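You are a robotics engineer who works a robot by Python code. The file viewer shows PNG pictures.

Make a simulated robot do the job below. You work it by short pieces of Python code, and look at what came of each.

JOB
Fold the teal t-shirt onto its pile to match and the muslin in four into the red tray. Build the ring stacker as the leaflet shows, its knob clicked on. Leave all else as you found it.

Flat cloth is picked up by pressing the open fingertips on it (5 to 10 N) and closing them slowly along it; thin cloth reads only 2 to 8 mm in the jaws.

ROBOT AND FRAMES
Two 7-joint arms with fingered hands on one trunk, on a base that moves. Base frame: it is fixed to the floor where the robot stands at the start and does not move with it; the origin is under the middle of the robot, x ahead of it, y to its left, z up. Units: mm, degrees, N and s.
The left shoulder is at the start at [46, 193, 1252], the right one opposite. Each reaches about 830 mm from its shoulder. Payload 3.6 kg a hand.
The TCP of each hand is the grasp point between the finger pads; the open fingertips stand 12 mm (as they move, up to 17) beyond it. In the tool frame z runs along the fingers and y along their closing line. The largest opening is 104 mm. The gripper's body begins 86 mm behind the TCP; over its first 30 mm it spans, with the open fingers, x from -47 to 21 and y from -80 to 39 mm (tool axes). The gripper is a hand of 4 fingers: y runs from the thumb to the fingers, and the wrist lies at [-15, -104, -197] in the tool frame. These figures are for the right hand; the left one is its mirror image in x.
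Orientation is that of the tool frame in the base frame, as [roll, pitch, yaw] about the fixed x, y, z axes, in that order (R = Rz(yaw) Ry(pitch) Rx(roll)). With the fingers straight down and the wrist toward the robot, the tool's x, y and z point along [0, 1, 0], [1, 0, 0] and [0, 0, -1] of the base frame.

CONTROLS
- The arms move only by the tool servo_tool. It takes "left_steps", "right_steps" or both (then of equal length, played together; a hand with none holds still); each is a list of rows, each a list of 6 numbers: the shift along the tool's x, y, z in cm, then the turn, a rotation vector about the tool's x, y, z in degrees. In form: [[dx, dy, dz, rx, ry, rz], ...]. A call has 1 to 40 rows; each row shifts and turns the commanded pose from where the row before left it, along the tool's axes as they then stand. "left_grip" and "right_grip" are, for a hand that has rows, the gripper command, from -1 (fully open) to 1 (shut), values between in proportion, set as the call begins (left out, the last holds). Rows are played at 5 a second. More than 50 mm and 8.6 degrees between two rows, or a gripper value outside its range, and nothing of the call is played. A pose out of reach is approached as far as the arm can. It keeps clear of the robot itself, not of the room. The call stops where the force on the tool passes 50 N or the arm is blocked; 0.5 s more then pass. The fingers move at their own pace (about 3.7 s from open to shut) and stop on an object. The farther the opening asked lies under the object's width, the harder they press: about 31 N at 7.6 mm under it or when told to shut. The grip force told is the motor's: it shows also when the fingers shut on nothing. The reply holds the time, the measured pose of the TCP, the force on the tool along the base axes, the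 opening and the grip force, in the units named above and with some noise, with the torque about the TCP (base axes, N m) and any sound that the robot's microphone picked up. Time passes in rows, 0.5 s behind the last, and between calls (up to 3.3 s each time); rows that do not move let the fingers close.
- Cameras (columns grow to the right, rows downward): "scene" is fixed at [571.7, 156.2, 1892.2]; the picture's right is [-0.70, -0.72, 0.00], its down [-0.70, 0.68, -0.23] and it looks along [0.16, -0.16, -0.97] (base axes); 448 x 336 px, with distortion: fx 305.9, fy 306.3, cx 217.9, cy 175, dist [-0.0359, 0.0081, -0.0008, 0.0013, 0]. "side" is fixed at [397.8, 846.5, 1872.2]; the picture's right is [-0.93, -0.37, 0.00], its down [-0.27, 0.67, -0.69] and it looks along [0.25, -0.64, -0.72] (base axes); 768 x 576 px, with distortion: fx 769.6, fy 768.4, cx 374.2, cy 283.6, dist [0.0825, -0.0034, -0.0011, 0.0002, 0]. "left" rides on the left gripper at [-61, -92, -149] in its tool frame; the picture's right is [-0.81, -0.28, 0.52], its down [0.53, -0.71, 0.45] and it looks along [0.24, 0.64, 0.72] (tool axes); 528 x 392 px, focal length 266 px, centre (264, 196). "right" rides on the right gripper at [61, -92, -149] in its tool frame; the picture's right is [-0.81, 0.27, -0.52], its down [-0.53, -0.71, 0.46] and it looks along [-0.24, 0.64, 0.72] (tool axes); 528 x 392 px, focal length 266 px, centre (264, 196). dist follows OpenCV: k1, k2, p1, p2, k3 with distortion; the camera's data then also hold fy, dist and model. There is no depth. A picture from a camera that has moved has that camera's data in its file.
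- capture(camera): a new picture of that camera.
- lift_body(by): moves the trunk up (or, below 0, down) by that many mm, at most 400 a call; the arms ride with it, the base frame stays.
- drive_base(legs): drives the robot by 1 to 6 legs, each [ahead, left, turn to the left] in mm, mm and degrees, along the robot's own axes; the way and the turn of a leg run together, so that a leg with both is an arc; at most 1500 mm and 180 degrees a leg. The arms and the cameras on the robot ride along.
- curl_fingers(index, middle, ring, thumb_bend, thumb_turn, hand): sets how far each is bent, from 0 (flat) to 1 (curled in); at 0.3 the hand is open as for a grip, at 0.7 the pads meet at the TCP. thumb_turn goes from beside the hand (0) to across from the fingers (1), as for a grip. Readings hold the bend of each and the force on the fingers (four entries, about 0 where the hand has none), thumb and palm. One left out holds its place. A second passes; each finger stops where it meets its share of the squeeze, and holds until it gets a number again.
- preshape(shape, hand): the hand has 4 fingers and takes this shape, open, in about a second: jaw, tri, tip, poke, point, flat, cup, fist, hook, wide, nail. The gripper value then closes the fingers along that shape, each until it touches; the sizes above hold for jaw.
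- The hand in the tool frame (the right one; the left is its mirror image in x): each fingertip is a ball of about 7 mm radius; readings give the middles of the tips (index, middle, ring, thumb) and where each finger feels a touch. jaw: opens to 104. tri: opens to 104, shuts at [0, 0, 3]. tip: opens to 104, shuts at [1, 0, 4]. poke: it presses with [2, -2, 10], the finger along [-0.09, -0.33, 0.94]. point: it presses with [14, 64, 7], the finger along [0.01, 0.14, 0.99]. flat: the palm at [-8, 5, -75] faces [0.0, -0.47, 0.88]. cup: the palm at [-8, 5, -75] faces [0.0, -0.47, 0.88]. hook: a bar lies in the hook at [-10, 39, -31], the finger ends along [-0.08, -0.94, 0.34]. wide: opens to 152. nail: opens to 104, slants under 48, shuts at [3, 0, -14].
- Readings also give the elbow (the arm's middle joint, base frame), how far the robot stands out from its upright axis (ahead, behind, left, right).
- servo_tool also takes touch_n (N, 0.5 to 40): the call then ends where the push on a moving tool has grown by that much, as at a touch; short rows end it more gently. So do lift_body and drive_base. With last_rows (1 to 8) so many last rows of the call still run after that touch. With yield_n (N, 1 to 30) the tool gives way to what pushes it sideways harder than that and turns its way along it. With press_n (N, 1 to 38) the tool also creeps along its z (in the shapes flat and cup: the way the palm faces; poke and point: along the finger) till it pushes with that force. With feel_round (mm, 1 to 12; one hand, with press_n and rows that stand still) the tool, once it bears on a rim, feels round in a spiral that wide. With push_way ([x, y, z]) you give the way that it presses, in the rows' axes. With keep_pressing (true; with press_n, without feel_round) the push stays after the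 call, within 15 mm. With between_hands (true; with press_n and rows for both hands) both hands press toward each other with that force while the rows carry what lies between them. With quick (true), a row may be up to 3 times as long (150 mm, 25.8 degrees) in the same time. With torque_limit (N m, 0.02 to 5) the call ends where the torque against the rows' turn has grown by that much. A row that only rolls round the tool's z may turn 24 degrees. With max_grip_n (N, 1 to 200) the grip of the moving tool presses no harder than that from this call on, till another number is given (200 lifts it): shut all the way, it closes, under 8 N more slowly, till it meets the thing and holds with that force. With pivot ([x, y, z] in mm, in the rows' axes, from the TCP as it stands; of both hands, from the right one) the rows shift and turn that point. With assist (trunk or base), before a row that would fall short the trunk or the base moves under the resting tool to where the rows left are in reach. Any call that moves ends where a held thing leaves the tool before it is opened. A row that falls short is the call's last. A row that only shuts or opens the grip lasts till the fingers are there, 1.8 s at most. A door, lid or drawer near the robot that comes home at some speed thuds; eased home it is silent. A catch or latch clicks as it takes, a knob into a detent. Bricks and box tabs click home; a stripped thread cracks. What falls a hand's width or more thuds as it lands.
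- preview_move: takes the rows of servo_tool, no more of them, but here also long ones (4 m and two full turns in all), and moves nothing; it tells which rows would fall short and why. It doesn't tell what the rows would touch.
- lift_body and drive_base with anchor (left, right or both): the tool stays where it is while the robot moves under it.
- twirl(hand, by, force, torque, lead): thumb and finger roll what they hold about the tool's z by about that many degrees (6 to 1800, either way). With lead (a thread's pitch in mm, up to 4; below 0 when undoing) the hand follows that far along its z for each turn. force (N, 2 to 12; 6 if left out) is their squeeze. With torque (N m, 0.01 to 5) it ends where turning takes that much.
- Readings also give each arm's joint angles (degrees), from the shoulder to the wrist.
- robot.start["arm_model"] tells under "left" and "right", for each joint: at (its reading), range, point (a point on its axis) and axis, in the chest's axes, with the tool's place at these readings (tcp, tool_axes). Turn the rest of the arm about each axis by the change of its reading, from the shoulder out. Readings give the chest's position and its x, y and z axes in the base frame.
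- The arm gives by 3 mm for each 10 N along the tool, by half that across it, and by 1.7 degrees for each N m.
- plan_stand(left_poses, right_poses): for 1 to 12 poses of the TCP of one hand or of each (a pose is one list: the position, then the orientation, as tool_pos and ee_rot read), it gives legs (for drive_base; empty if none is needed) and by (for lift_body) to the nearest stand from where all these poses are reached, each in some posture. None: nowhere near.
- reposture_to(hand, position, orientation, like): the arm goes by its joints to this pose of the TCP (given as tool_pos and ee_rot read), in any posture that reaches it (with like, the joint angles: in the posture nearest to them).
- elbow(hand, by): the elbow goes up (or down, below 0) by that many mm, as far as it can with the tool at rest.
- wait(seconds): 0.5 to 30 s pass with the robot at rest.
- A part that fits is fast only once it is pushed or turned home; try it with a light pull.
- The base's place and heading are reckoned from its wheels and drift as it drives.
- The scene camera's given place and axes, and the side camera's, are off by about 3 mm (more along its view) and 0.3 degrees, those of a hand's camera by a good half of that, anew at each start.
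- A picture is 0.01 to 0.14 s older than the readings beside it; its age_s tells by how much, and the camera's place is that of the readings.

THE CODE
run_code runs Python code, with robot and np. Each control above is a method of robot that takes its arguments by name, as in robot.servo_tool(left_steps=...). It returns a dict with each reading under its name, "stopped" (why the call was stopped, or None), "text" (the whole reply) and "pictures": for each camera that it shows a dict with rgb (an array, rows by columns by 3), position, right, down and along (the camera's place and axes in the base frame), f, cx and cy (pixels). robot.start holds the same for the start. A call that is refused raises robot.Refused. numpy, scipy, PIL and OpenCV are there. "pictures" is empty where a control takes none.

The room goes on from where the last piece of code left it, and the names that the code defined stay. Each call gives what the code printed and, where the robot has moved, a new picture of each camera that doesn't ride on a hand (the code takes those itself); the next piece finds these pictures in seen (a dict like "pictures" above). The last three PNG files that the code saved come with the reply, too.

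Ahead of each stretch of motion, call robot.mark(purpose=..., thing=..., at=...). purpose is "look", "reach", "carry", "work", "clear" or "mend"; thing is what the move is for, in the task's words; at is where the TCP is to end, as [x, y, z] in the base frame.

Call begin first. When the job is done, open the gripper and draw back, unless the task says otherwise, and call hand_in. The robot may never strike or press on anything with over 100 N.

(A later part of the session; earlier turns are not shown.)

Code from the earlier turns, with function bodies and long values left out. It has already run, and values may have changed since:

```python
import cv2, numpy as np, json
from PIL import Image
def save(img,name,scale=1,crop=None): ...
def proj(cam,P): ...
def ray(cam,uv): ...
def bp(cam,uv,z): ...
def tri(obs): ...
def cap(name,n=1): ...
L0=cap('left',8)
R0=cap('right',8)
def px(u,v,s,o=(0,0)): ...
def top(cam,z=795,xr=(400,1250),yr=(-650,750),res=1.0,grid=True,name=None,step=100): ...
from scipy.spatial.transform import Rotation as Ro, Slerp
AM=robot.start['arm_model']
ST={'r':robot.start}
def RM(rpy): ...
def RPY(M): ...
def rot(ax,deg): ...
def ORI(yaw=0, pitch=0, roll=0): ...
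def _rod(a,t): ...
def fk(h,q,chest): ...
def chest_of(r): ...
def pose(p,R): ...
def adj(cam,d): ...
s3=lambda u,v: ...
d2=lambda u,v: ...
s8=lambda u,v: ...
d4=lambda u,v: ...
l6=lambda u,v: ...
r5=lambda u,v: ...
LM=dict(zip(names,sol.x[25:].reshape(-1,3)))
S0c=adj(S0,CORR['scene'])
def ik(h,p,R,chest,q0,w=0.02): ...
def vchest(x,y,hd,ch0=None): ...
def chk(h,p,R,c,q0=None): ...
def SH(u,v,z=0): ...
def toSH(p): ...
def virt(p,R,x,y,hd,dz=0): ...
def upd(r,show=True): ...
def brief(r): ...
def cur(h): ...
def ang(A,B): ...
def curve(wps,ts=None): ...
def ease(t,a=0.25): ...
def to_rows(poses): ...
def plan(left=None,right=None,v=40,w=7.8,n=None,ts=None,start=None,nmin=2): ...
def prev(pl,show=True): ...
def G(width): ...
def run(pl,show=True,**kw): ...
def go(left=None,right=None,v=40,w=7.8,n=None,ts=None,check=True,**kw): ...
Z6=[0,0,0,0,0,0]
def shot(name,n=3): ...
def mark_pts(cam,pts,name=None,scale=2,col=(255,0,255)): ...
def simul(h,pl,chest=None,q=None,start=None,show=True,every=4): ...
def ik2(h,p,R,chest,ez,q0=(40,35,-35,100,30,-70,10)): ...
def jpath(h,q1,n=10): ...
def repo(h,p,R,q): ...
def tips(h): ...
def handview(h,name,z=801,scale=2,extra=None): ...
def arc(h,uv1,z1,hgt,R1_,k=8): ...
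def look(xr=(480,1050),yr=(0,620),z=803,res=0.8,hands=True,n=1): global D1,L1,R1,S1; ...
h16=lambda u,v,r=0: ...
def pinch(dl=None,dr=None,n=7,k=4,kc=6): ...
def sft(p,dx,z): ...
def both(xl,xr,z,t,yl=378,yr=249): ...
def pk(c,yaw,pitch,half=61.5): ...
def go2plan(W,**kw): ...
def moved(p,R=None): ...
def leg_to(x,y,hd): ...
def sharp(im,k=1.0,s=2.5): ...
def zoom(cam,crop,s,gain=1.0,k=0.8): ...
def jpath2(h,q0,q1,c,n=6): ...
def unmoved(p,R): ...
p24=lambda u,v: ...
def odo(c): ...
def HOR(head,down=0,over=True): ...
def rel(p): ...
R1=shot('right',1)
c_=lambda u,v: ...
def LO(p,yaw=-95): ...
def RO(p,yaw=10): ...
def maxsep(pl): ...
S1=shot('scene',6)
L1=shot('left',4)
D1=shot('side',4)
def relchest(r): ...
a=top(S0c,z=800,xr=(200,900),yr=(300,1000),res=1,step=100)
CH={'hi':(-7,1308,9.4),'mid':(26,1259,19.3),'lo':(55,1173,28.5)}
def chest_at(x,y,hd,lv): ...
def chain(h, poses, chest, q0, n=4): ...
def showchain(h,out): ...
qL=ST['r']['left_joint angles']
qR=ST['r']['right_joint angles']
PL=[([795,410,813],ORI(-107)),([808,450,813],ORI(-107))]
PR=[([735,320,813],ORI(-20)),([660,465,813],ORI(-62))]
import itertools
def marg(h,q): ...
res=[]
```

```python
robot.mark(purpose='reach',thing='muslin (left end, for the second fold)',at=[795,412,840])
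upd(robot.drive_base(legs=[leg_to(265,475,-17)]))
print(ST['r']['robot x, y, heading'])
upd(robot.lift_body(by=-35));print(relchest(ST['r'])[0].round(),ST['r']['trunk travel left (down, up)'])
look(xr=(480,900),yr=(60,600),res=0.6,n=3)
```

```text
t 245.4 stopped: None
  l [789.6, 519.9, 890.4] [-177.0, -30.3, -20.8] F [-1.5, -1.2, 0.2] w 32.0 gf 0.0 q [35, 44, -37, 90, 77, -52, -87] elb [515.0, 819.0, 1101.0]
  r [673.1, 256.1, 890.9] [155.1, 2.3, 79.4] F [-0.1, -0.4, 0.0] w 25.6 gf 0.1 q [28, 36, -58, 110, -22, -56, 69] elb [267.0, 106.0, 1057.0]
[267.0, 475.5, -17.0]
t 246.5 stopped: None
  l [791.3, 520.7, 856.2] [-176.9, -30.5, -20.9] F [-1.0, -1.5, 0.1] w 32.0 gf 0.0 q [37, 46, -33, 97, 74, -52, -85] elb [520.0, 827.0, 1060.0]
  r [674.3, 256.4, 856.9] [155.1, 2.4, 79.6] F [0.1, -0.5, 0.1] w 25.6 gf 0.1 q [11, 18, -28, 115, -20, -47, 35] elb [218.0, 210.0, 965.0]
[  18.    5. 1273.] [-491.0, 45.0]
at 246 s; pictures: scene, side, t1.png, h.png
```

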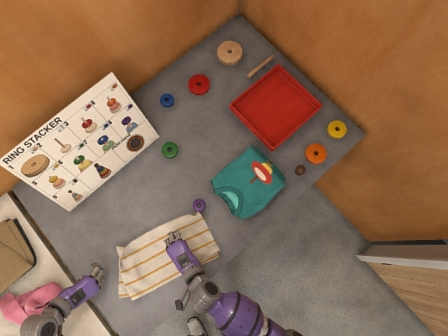

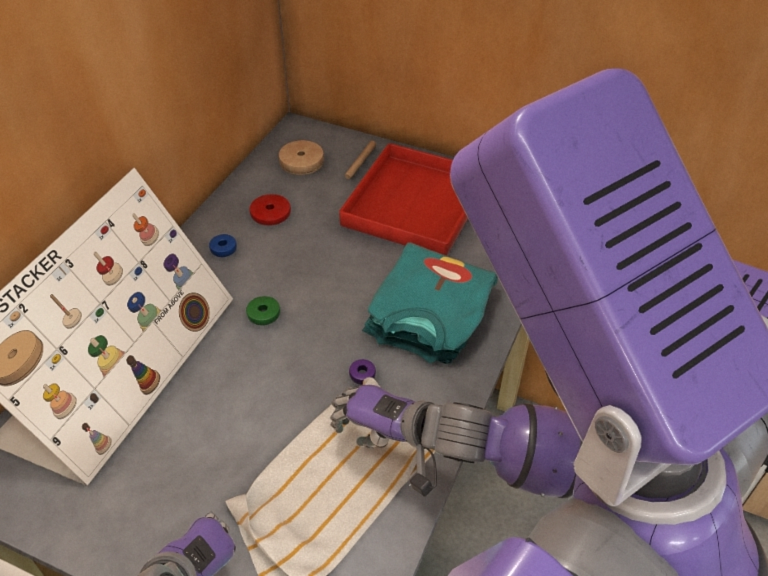

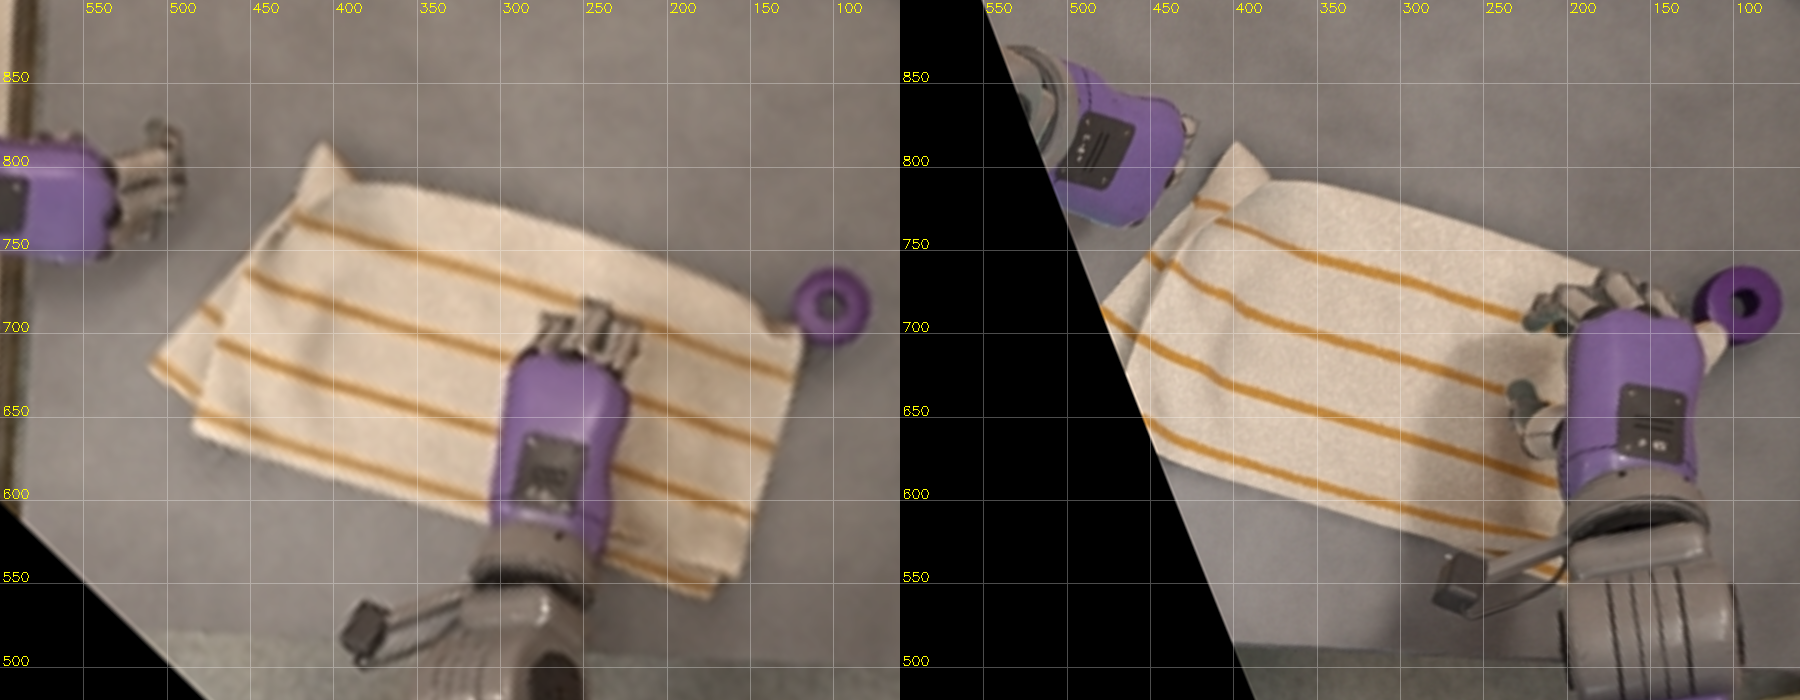

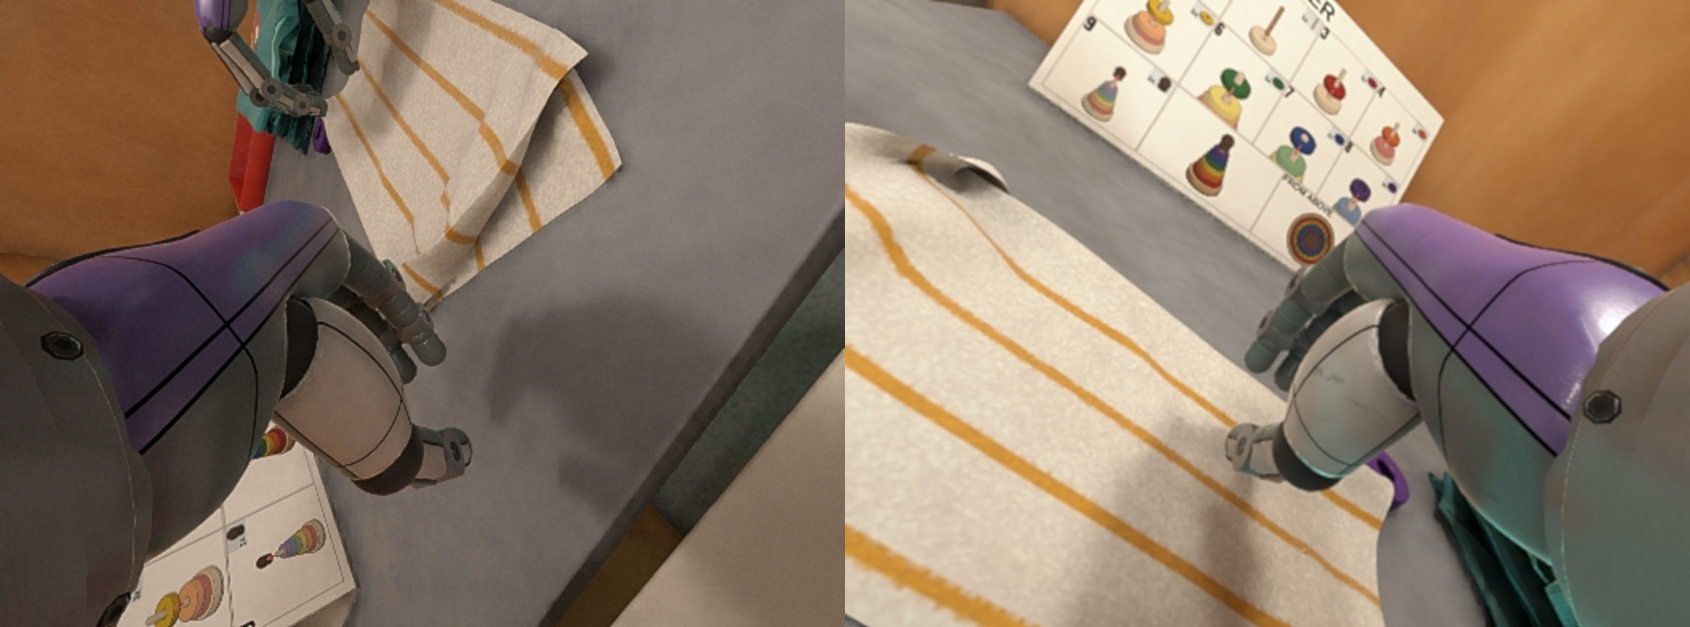

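```python
print('bottom corner from left cam',bp(L1,h16(622,167,0),802).round(1))
print('lfBL',bp(L1,h16(356,588,0),801).round(1),LM['lfBL'].round(1),'from right',bp(R1,h16(1029,85,1),801).round(1))
a=top(D1,z=806,xr=(730,850),yr=(340,480),res=0.2,step=20)
b=top(S1,z=806,xr=(730,850),yr=(340,480),res=0.2,step=20)
Image.fromarray(np.hstack([b,a])).save('t1.png')
Image.fromarray(np.hstack([zoom(R1,(0,60,130,150),6),zoom(L1,(220,120,350,210),6,1.2)])).save('h.png')
Image.fromarray(top(L1,z=803,xr=(600,850),yr=(340,560),res=0.3,step=20)).save('d.png')
```

```text
bottom corner from left cam [678.4 518.1 802. ]
lfBL [1029.4  453.1  801. ] [1024.3  449.3  800.7] from right [1047.2  463.1  801. ]
at 246 s; pictures: t1.png, h.png, d.png
```

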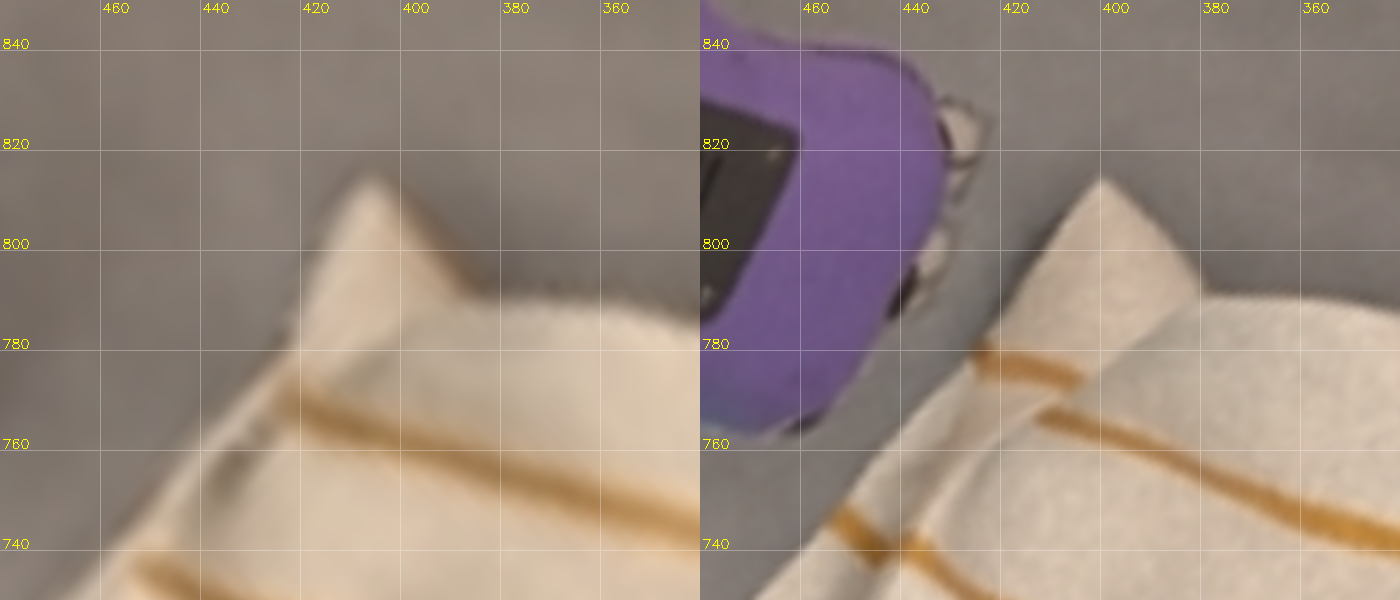

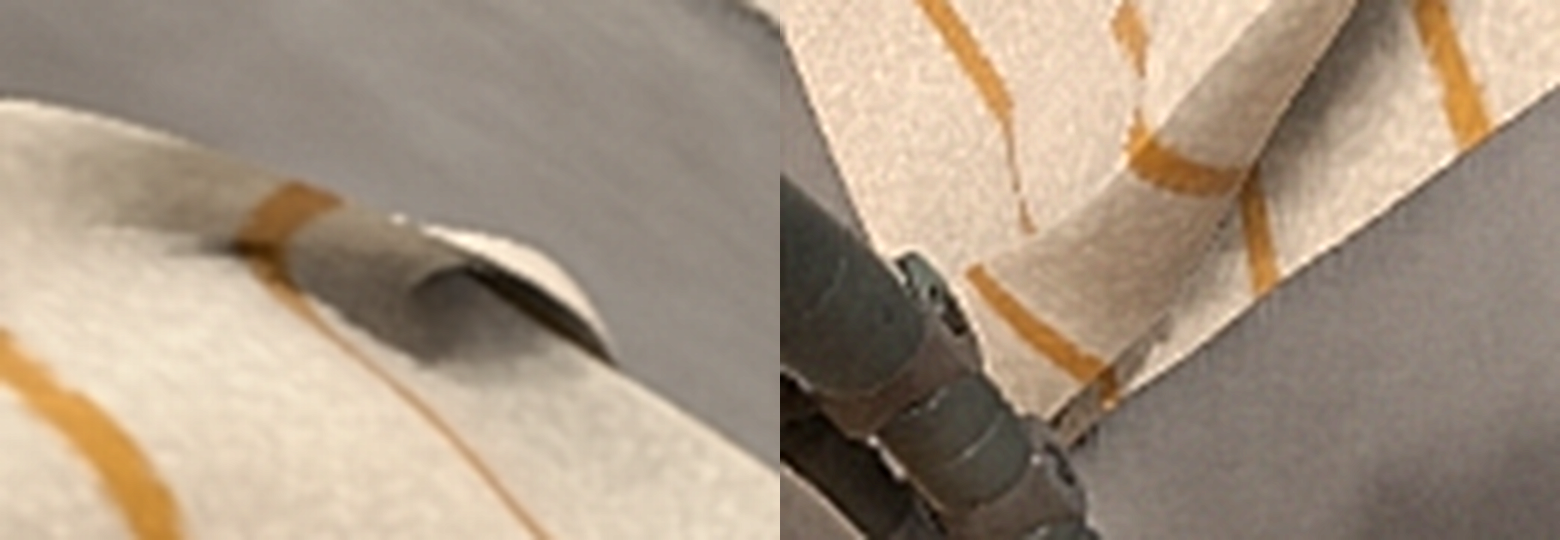

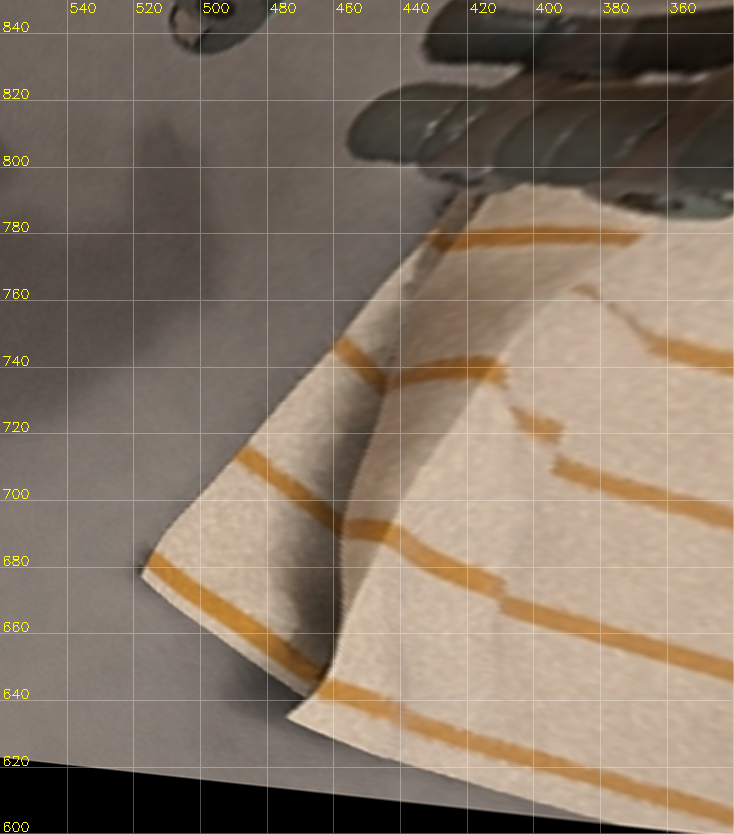

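```python
OFF=np.array([1.5,6,0])
u_=np.array([0.30,0.954,0]);v_=np.array([0.954,-0.30,0])
robot.mark(purpose='mend',thing='muslin (draw the crimp out of the fold)',at=[795,434,818])
tl=np.array([793.5,427.5,0])+OFF;tr=np.array([728,312,0])+OFF
pl=plan(left=[(tl+[0,22,846],ORI(-110,0,0)),(tl+[0,0,826],ORI(-110))],right=[(tr+[-8,-8,846],ORI(-15,8)),(tr+[0,0,826],ORI(-15,3))],v=30,ts=[0,2,3])
assert prev(pl)
simul('left',pl);simul('right',pl)
run(pl,left_grip=G(36))
look(xr=(560,900),yr=(200,600),res=0.45,n=3)
print(tips('left').round(),tips('right').round())
```

```text
rows 8 every row is in reach
l 0 [792. 516. 856.] [ 38.  45. -34.  95.  74. -54. -84.] 0.0 [ 526.  820. 1059.]
l 4 [795. 456. 846.] [ 60.  26. -42.  63.  80. -79. -78.] 0.0 [ 602.  704. 1073.]
l 7 [795. 434. 826.] [ 61.  22. -43.  57.  79. -76. -80.] 0.0 [ 604.  680. 1070.]
r 0 [678. 261. 857.] [ 12.  17. -28. 114. -20. -49.  34.] 0.0 [226. 214. 963.]
r 4 [722. 310. 846.] [ 26.   3. -30. 102. -14. -69.  30.] 0.0 [317. 261. 963.]
r 7 [730. 318. 826.] [ 29.   1. -30.  96. -12. -70.  30.] 0.0 [337. 268. 968.]
t 248.6 stopped: None
  l [794.2, 433.3, 825.0] [180.0, 0.0, -20.1] F [0.1, 0.0, 0.3] w 36.5 gf 0.1 q [61, 22, -43, 56, 79, -76, -80] elb [604.0, 680.0, 1070.0]
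  r [728.9, 318.1, 825.0] [177.0, -0.3, 74.8] F [-0.5, -0.3, 0.1] w 25.6 gf 0.2 q [37, 11, -43, 96, -5, -72, 44] elb [354.0, 210.0, 983.0]
  * left joints allow a turn about the tool's z of : [30.0, -120.0]
  * right joints allow a turn about the tool's z of : [80.0, -140.0]
[[780. 412. 821.]
 [796. 407. 821.]
 [812. 399. 825.]
 [803. 458. 822.]] [[749. 319. 822.]
 [744. 303. 821.]
 [741. 287. 826.]
 [708. 323. 821.]]
at 249 s; pictures: scene, side, t1.png, h.png
```

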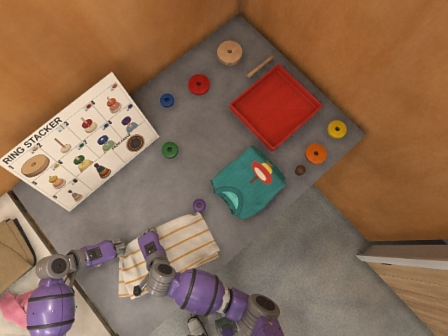

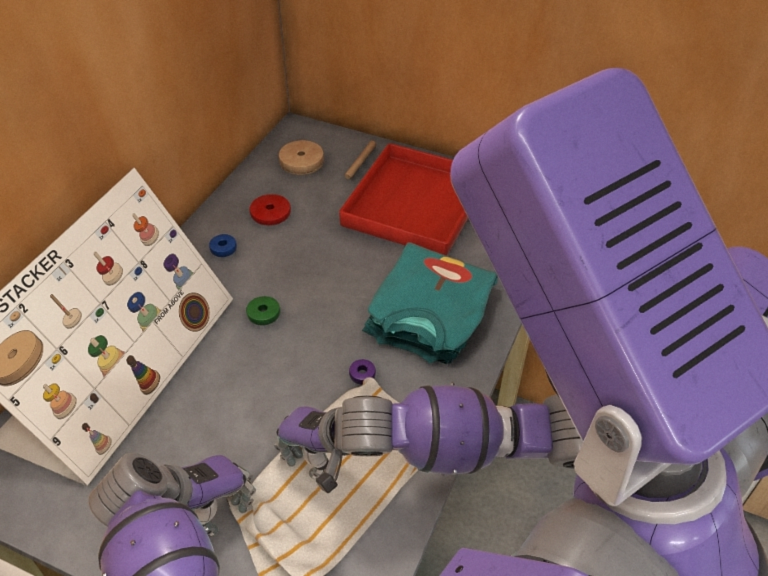

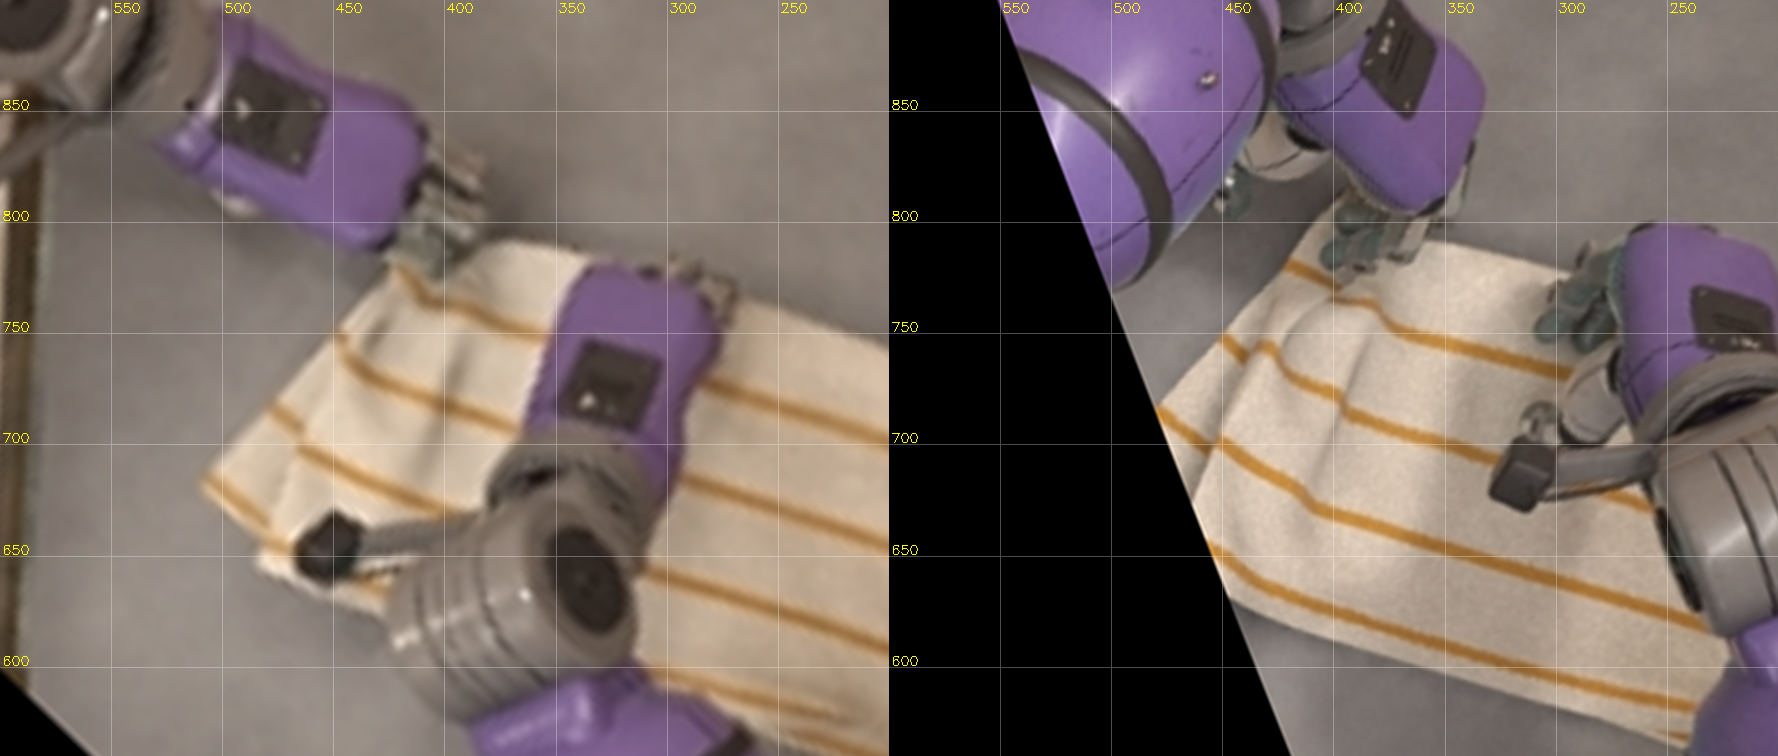

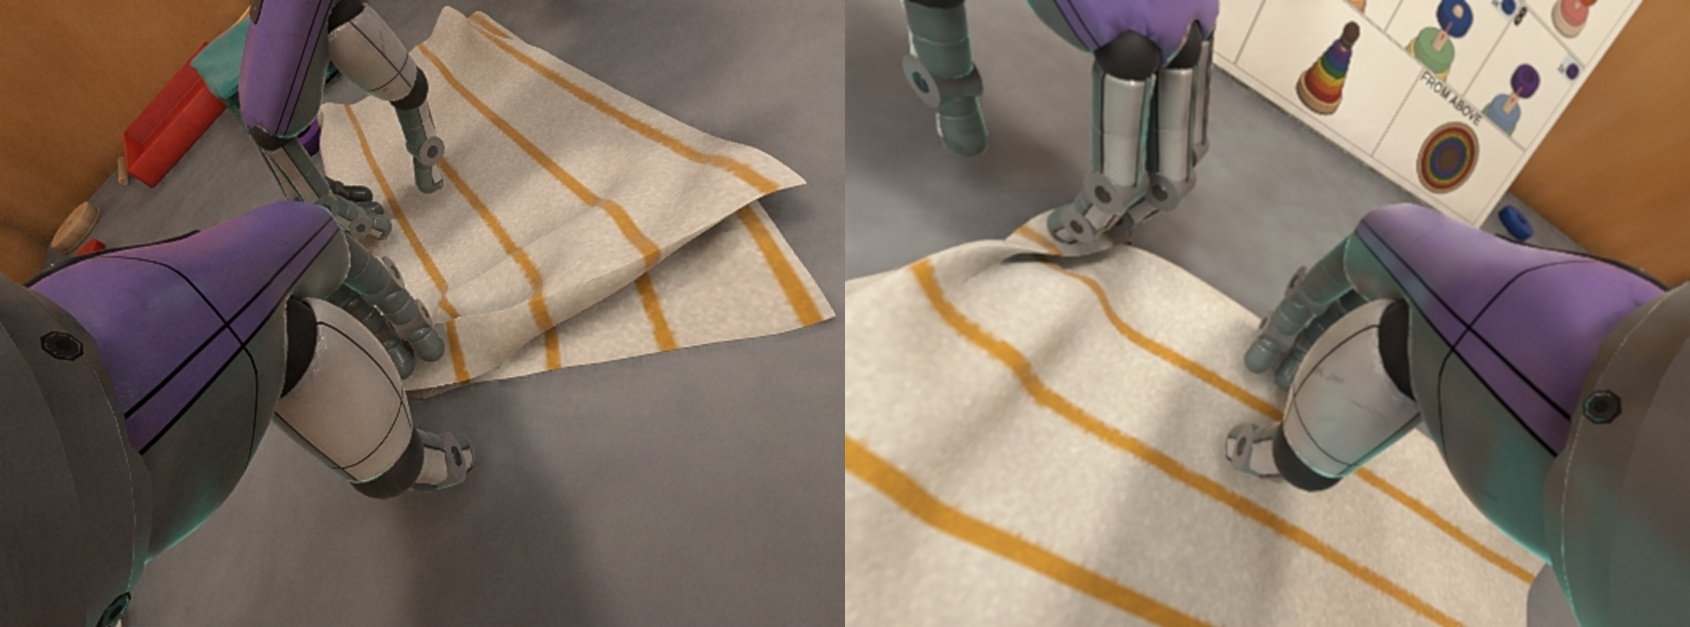

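```python
pL,RL=cur('left');pR,RR=cur('right')
def trow(R,d,rv=(0,0,0)): return [float(x) for x in np.r_[R.T@np.array(d,float)/10,rv]]
r=upd(robot.servo_tool(left_steps=[trow(RL,[1,4,-9])]+[Z6]*3,right_steps=[trow(RR,[0,0,-10])]+[Z6]*3,press_n=4))
r=upd(robot.servo_tool(left_steps=[trow(RL,[0.3,d,0]) for d in (4,7,8,8,8,6,3)],right_steps=[Z6]*7,press_n=4))
look(xr=(560,900),yr=(200,600),res=0.45,n=3)
print(tips('left').round(),tips('right').round())
```

```text
t 250.1 stopped: None
  l [794.9, 436.9, 814.6] [179.7, -0.1, -20.1] F [-0.1, -0.6, 5.1] w 34.7 gf 0.2 q [61, 21, -43, 54, 79, -75, -83] elb [603.0, 677.0, 1069.0]
  r [729.6, 318.5, 815.3] [177.0, -0.3, 74.8] F [-1.6, -0.4, 6.5] w 22.3 gf 0.1 q [36, 11, -44, 94, -6, -70, 45] elb [354.0, 212.0, 982.0]
  * left_mean force : [0.29, -0.09, 3.16]
  * right_mean force : [-1.48, -0.1, 5.44]
  * left joints allow a turn about the tool's z of : [20.0, -130.0]
  * right joints allow a turn about the tool's z of : [80.0, -140.0]
t 252.0 stopped: None
  l [796.8, 480.8, 812.3] [179.5, 0.1, -20.1] F [-0.3, -1.6, 6.5] w 36.2 gf 0.1 q [59, 26, -41, 56, 81, -77, -85] elb [597.0, 706.0, 1067.0]
  r [729.5, 318.8, 815.0] [176.9, -0.3, 74.8] F [-0.4, -0.3, 3.2] w 23.4 gf 0.1 q [36, 11, -44, 94, -6, -70, 45] elb [353.0, 212.0, 982.0]
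  * left joints allow a turn about the tool's z of : [30.0, -150.0]
  * right joints allow a turn about the tool's z of : [80.0, -140.0]
[[782. 458. 808.]
 [799. 454. 809.]
 [814. 447. 813.]
 [806. 504. 809.]] [[750. 319. 812.]
 [745. 303. 811.]
 [742. 288. 816.]
 [712. 323. 812.]]
at 252 s; pictures: scene, side, t1.png, h.png
```

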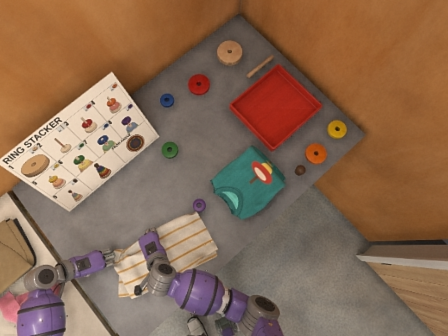

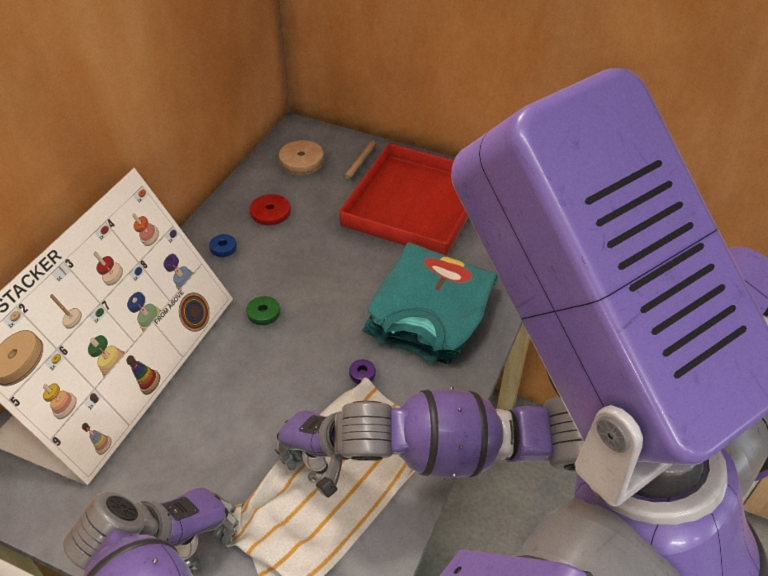

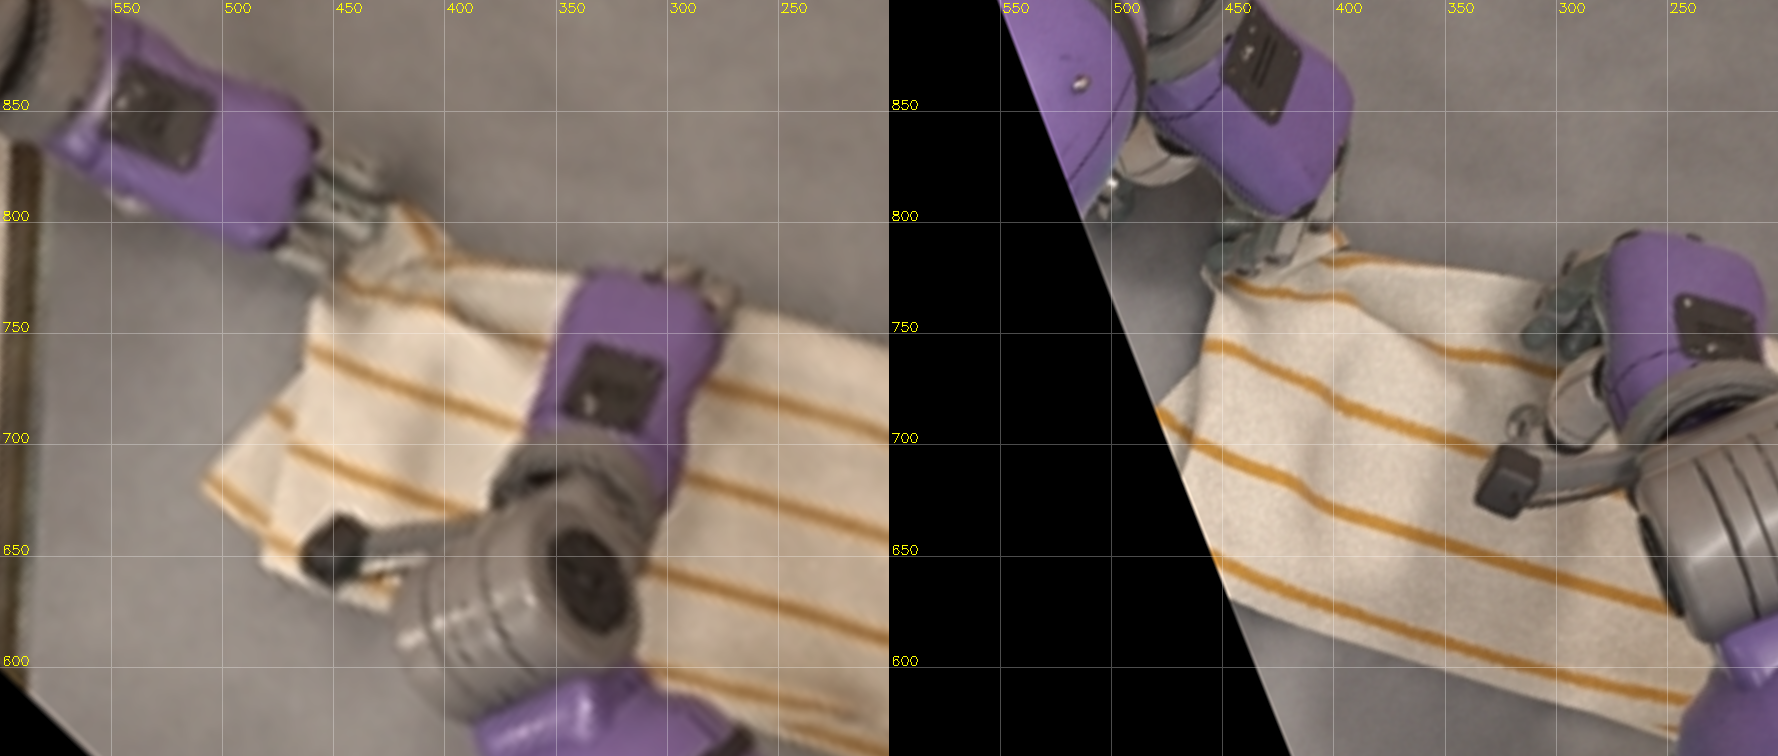

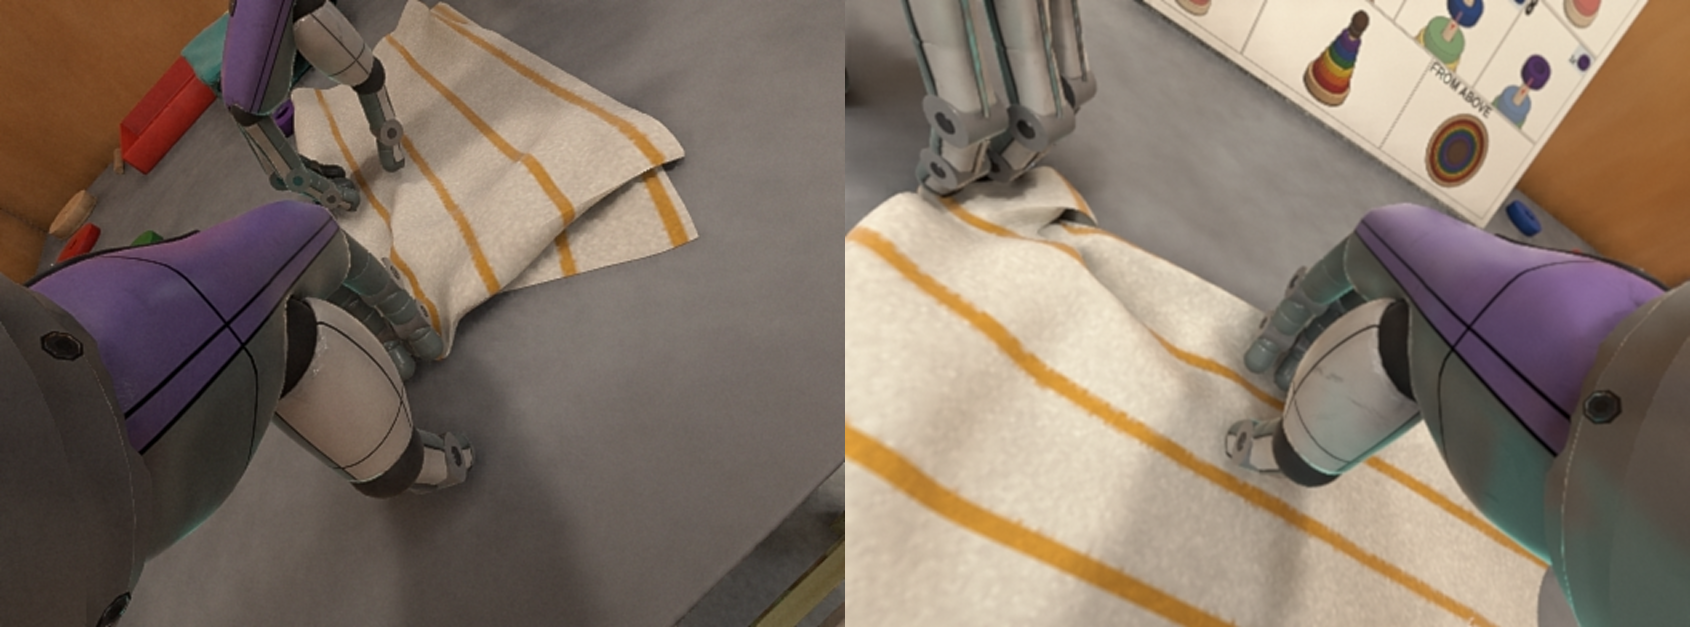

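```python
pL,RL=cur('left')
r=upd(robot.servo_tool(left_steps=[trow(RL,[0,1,8]),trow(RL,[2,2,14]),trow(RL,[2,0,10])]))
look(xr=(620,880),yr=(280,560),res=0.32,n=4)
print(tips('left').round())
Image.fromarray(np.hstack([zoom(R1,(0,70,190,200),5),zoom(L1,(200,130,390,260),5,1.2)])).save('d.png')
```

```text
t 253.1 stopped: None
  l [800.8, 483.8, 841.9] [179.9, 0.1, -20.1] F [-0.1, -0.5, 0.0] w 36.2 gf 0.0 q [60, 28, -40, 61, 82, -80, -81] elb [600.0, 717.0, 1074.0]
  r [729.8, 318.8, 815.1] [176.9, -0.3, 74.8] F [0.0, -0.3, 3.6] w 23.6 gf 0.0 q [36, 11, -44, 94, -6, -70, 45] elb [353.0, 212.0, 982.0]
  * left joints allow a turn about the tool's z of : [40.0, -170.0]
[[787. 462. 838.]
 [803. 457. 838.]
 [818. 450. 842.]
 [810. 509. 839.]]
at 253 s; pictures: scene, side, t1.png, h.png, d.png
```

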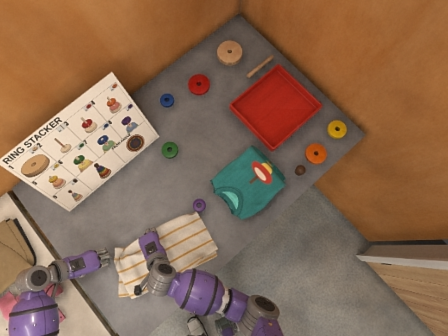

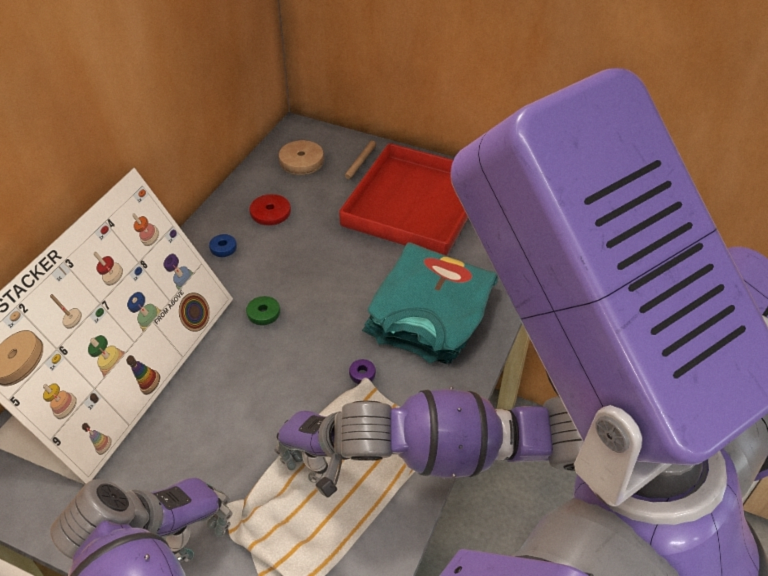

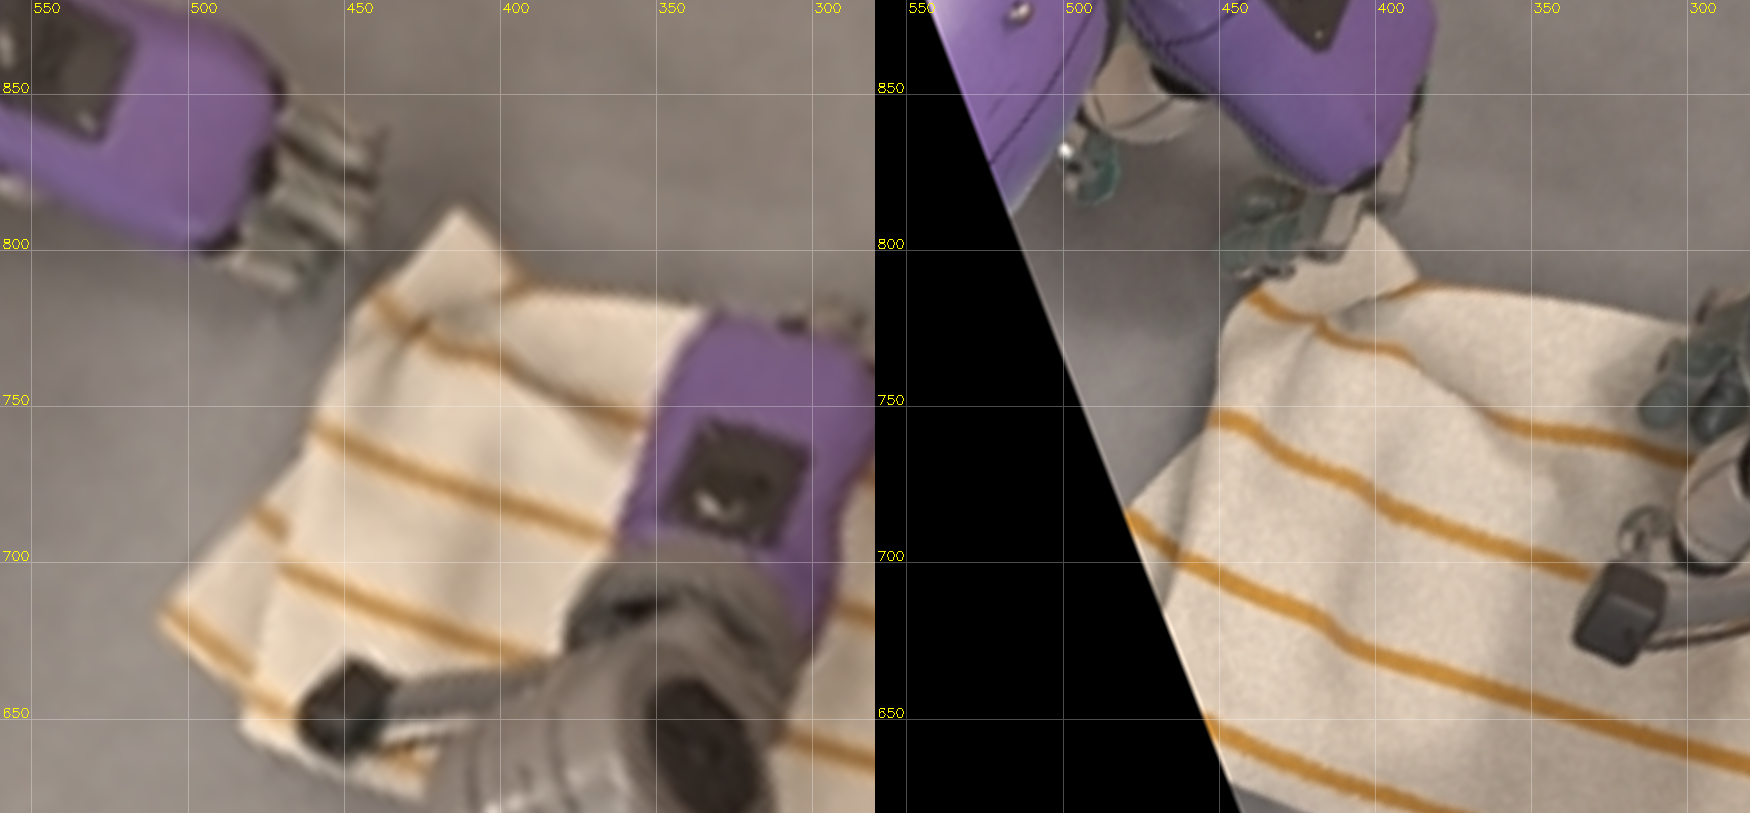

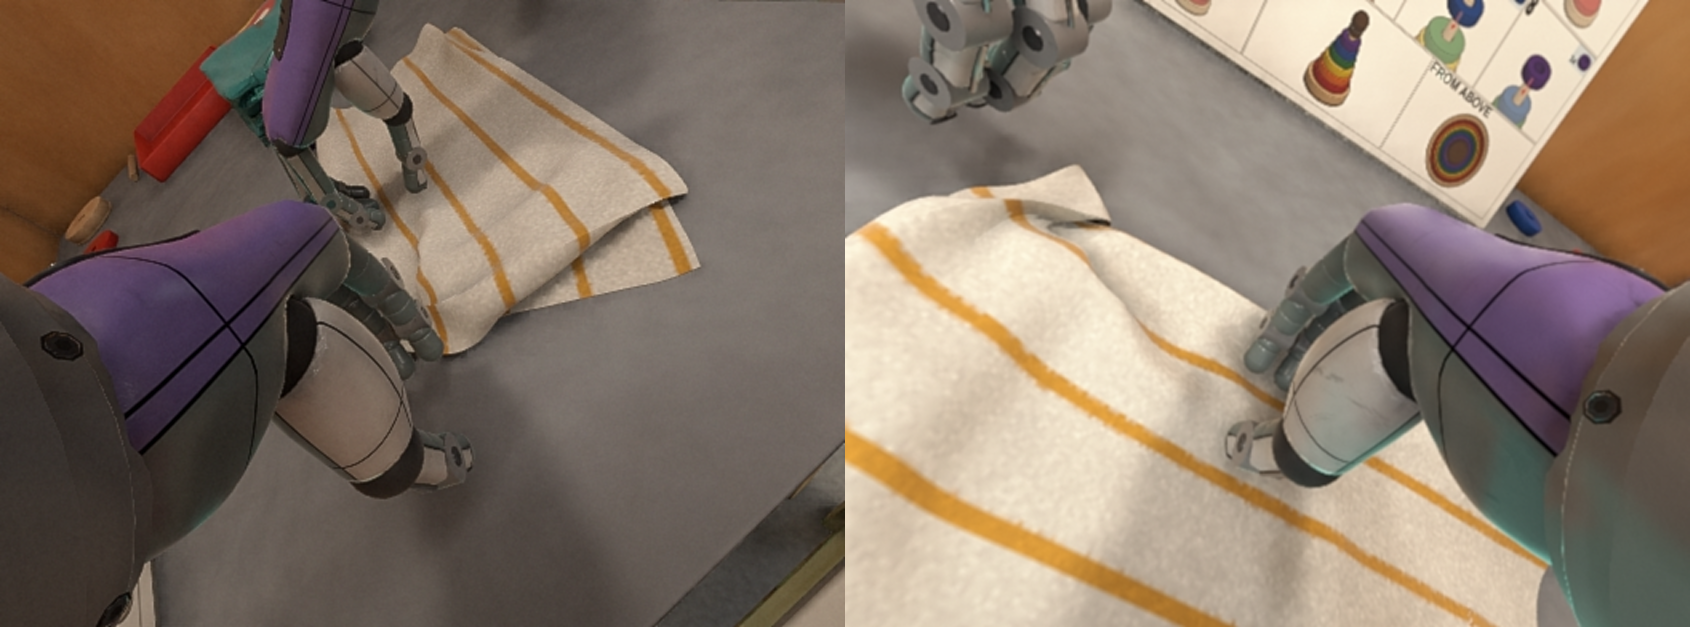

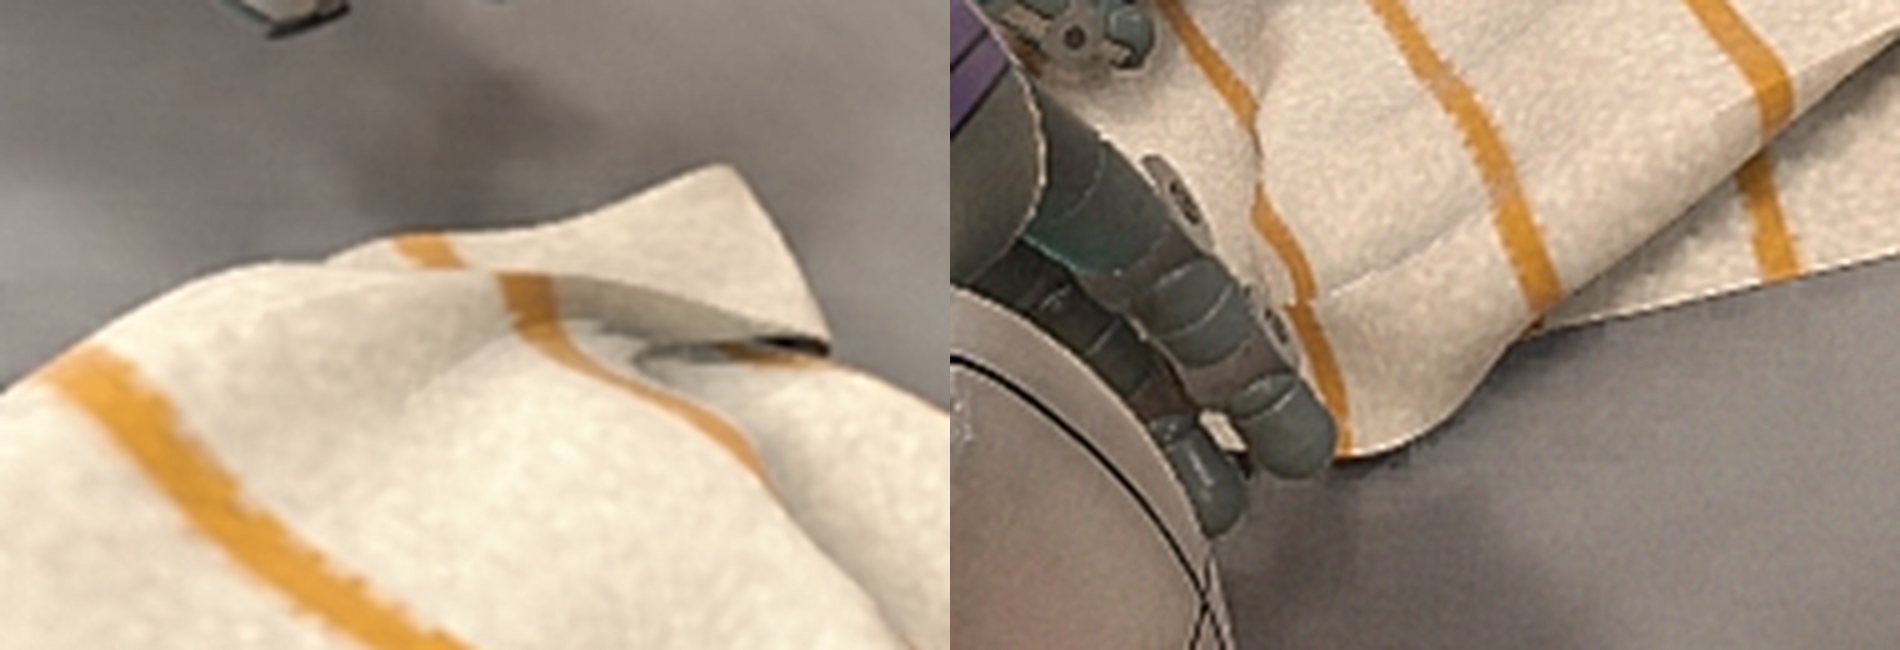

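```python
robot.mark(purpose='mend',thing='muslin (pinch the fold end and pull the crimp out)',at=[798,420,812])
tl=np.array([796.5,414,0])+OFF
pl=plan(left=[(tl+[2,8,840],ORI(-94)),(tl+[0,0,817],ORI(-92))],v=25,ts=[0,2,3])
assert prev(pl)
run(pl,left_grip=G(54))
look(xr=(620,880),yr=(280,560),res=0.32,n=3)
print(tips('left').round())
```

```text
rows 6 every row is in reach
t 254.8 stopped: None
  l [798.0, 420.0, 816.6] [180.0, 0.4, -1.9] F [0.7, 0.0, 0.1] w 52.6 gf 0.1 q [56, 23, -41, 65, 71, -66, -60] elb [584.9, 692.0, 1052.0]
  r [729.8, 318.8, 815.1] [177.0, -0.3, 74.8] F [0.0, -0.3, 4.0] w 23.9 gf 0.2 q [36, 11, -44, 94, -6, -70, 45] elb [353.0, 212.0, 982.0]
  * left joints allow a turn about the tool's z of : [40.0, -100.0]
[[790. 386. 811.]
 [808. 386. 813.]
 [824. 384. 817.]
 [799. 454. 814.]]
at 255 s; pictures: scene, side, t1.png, h.png
```

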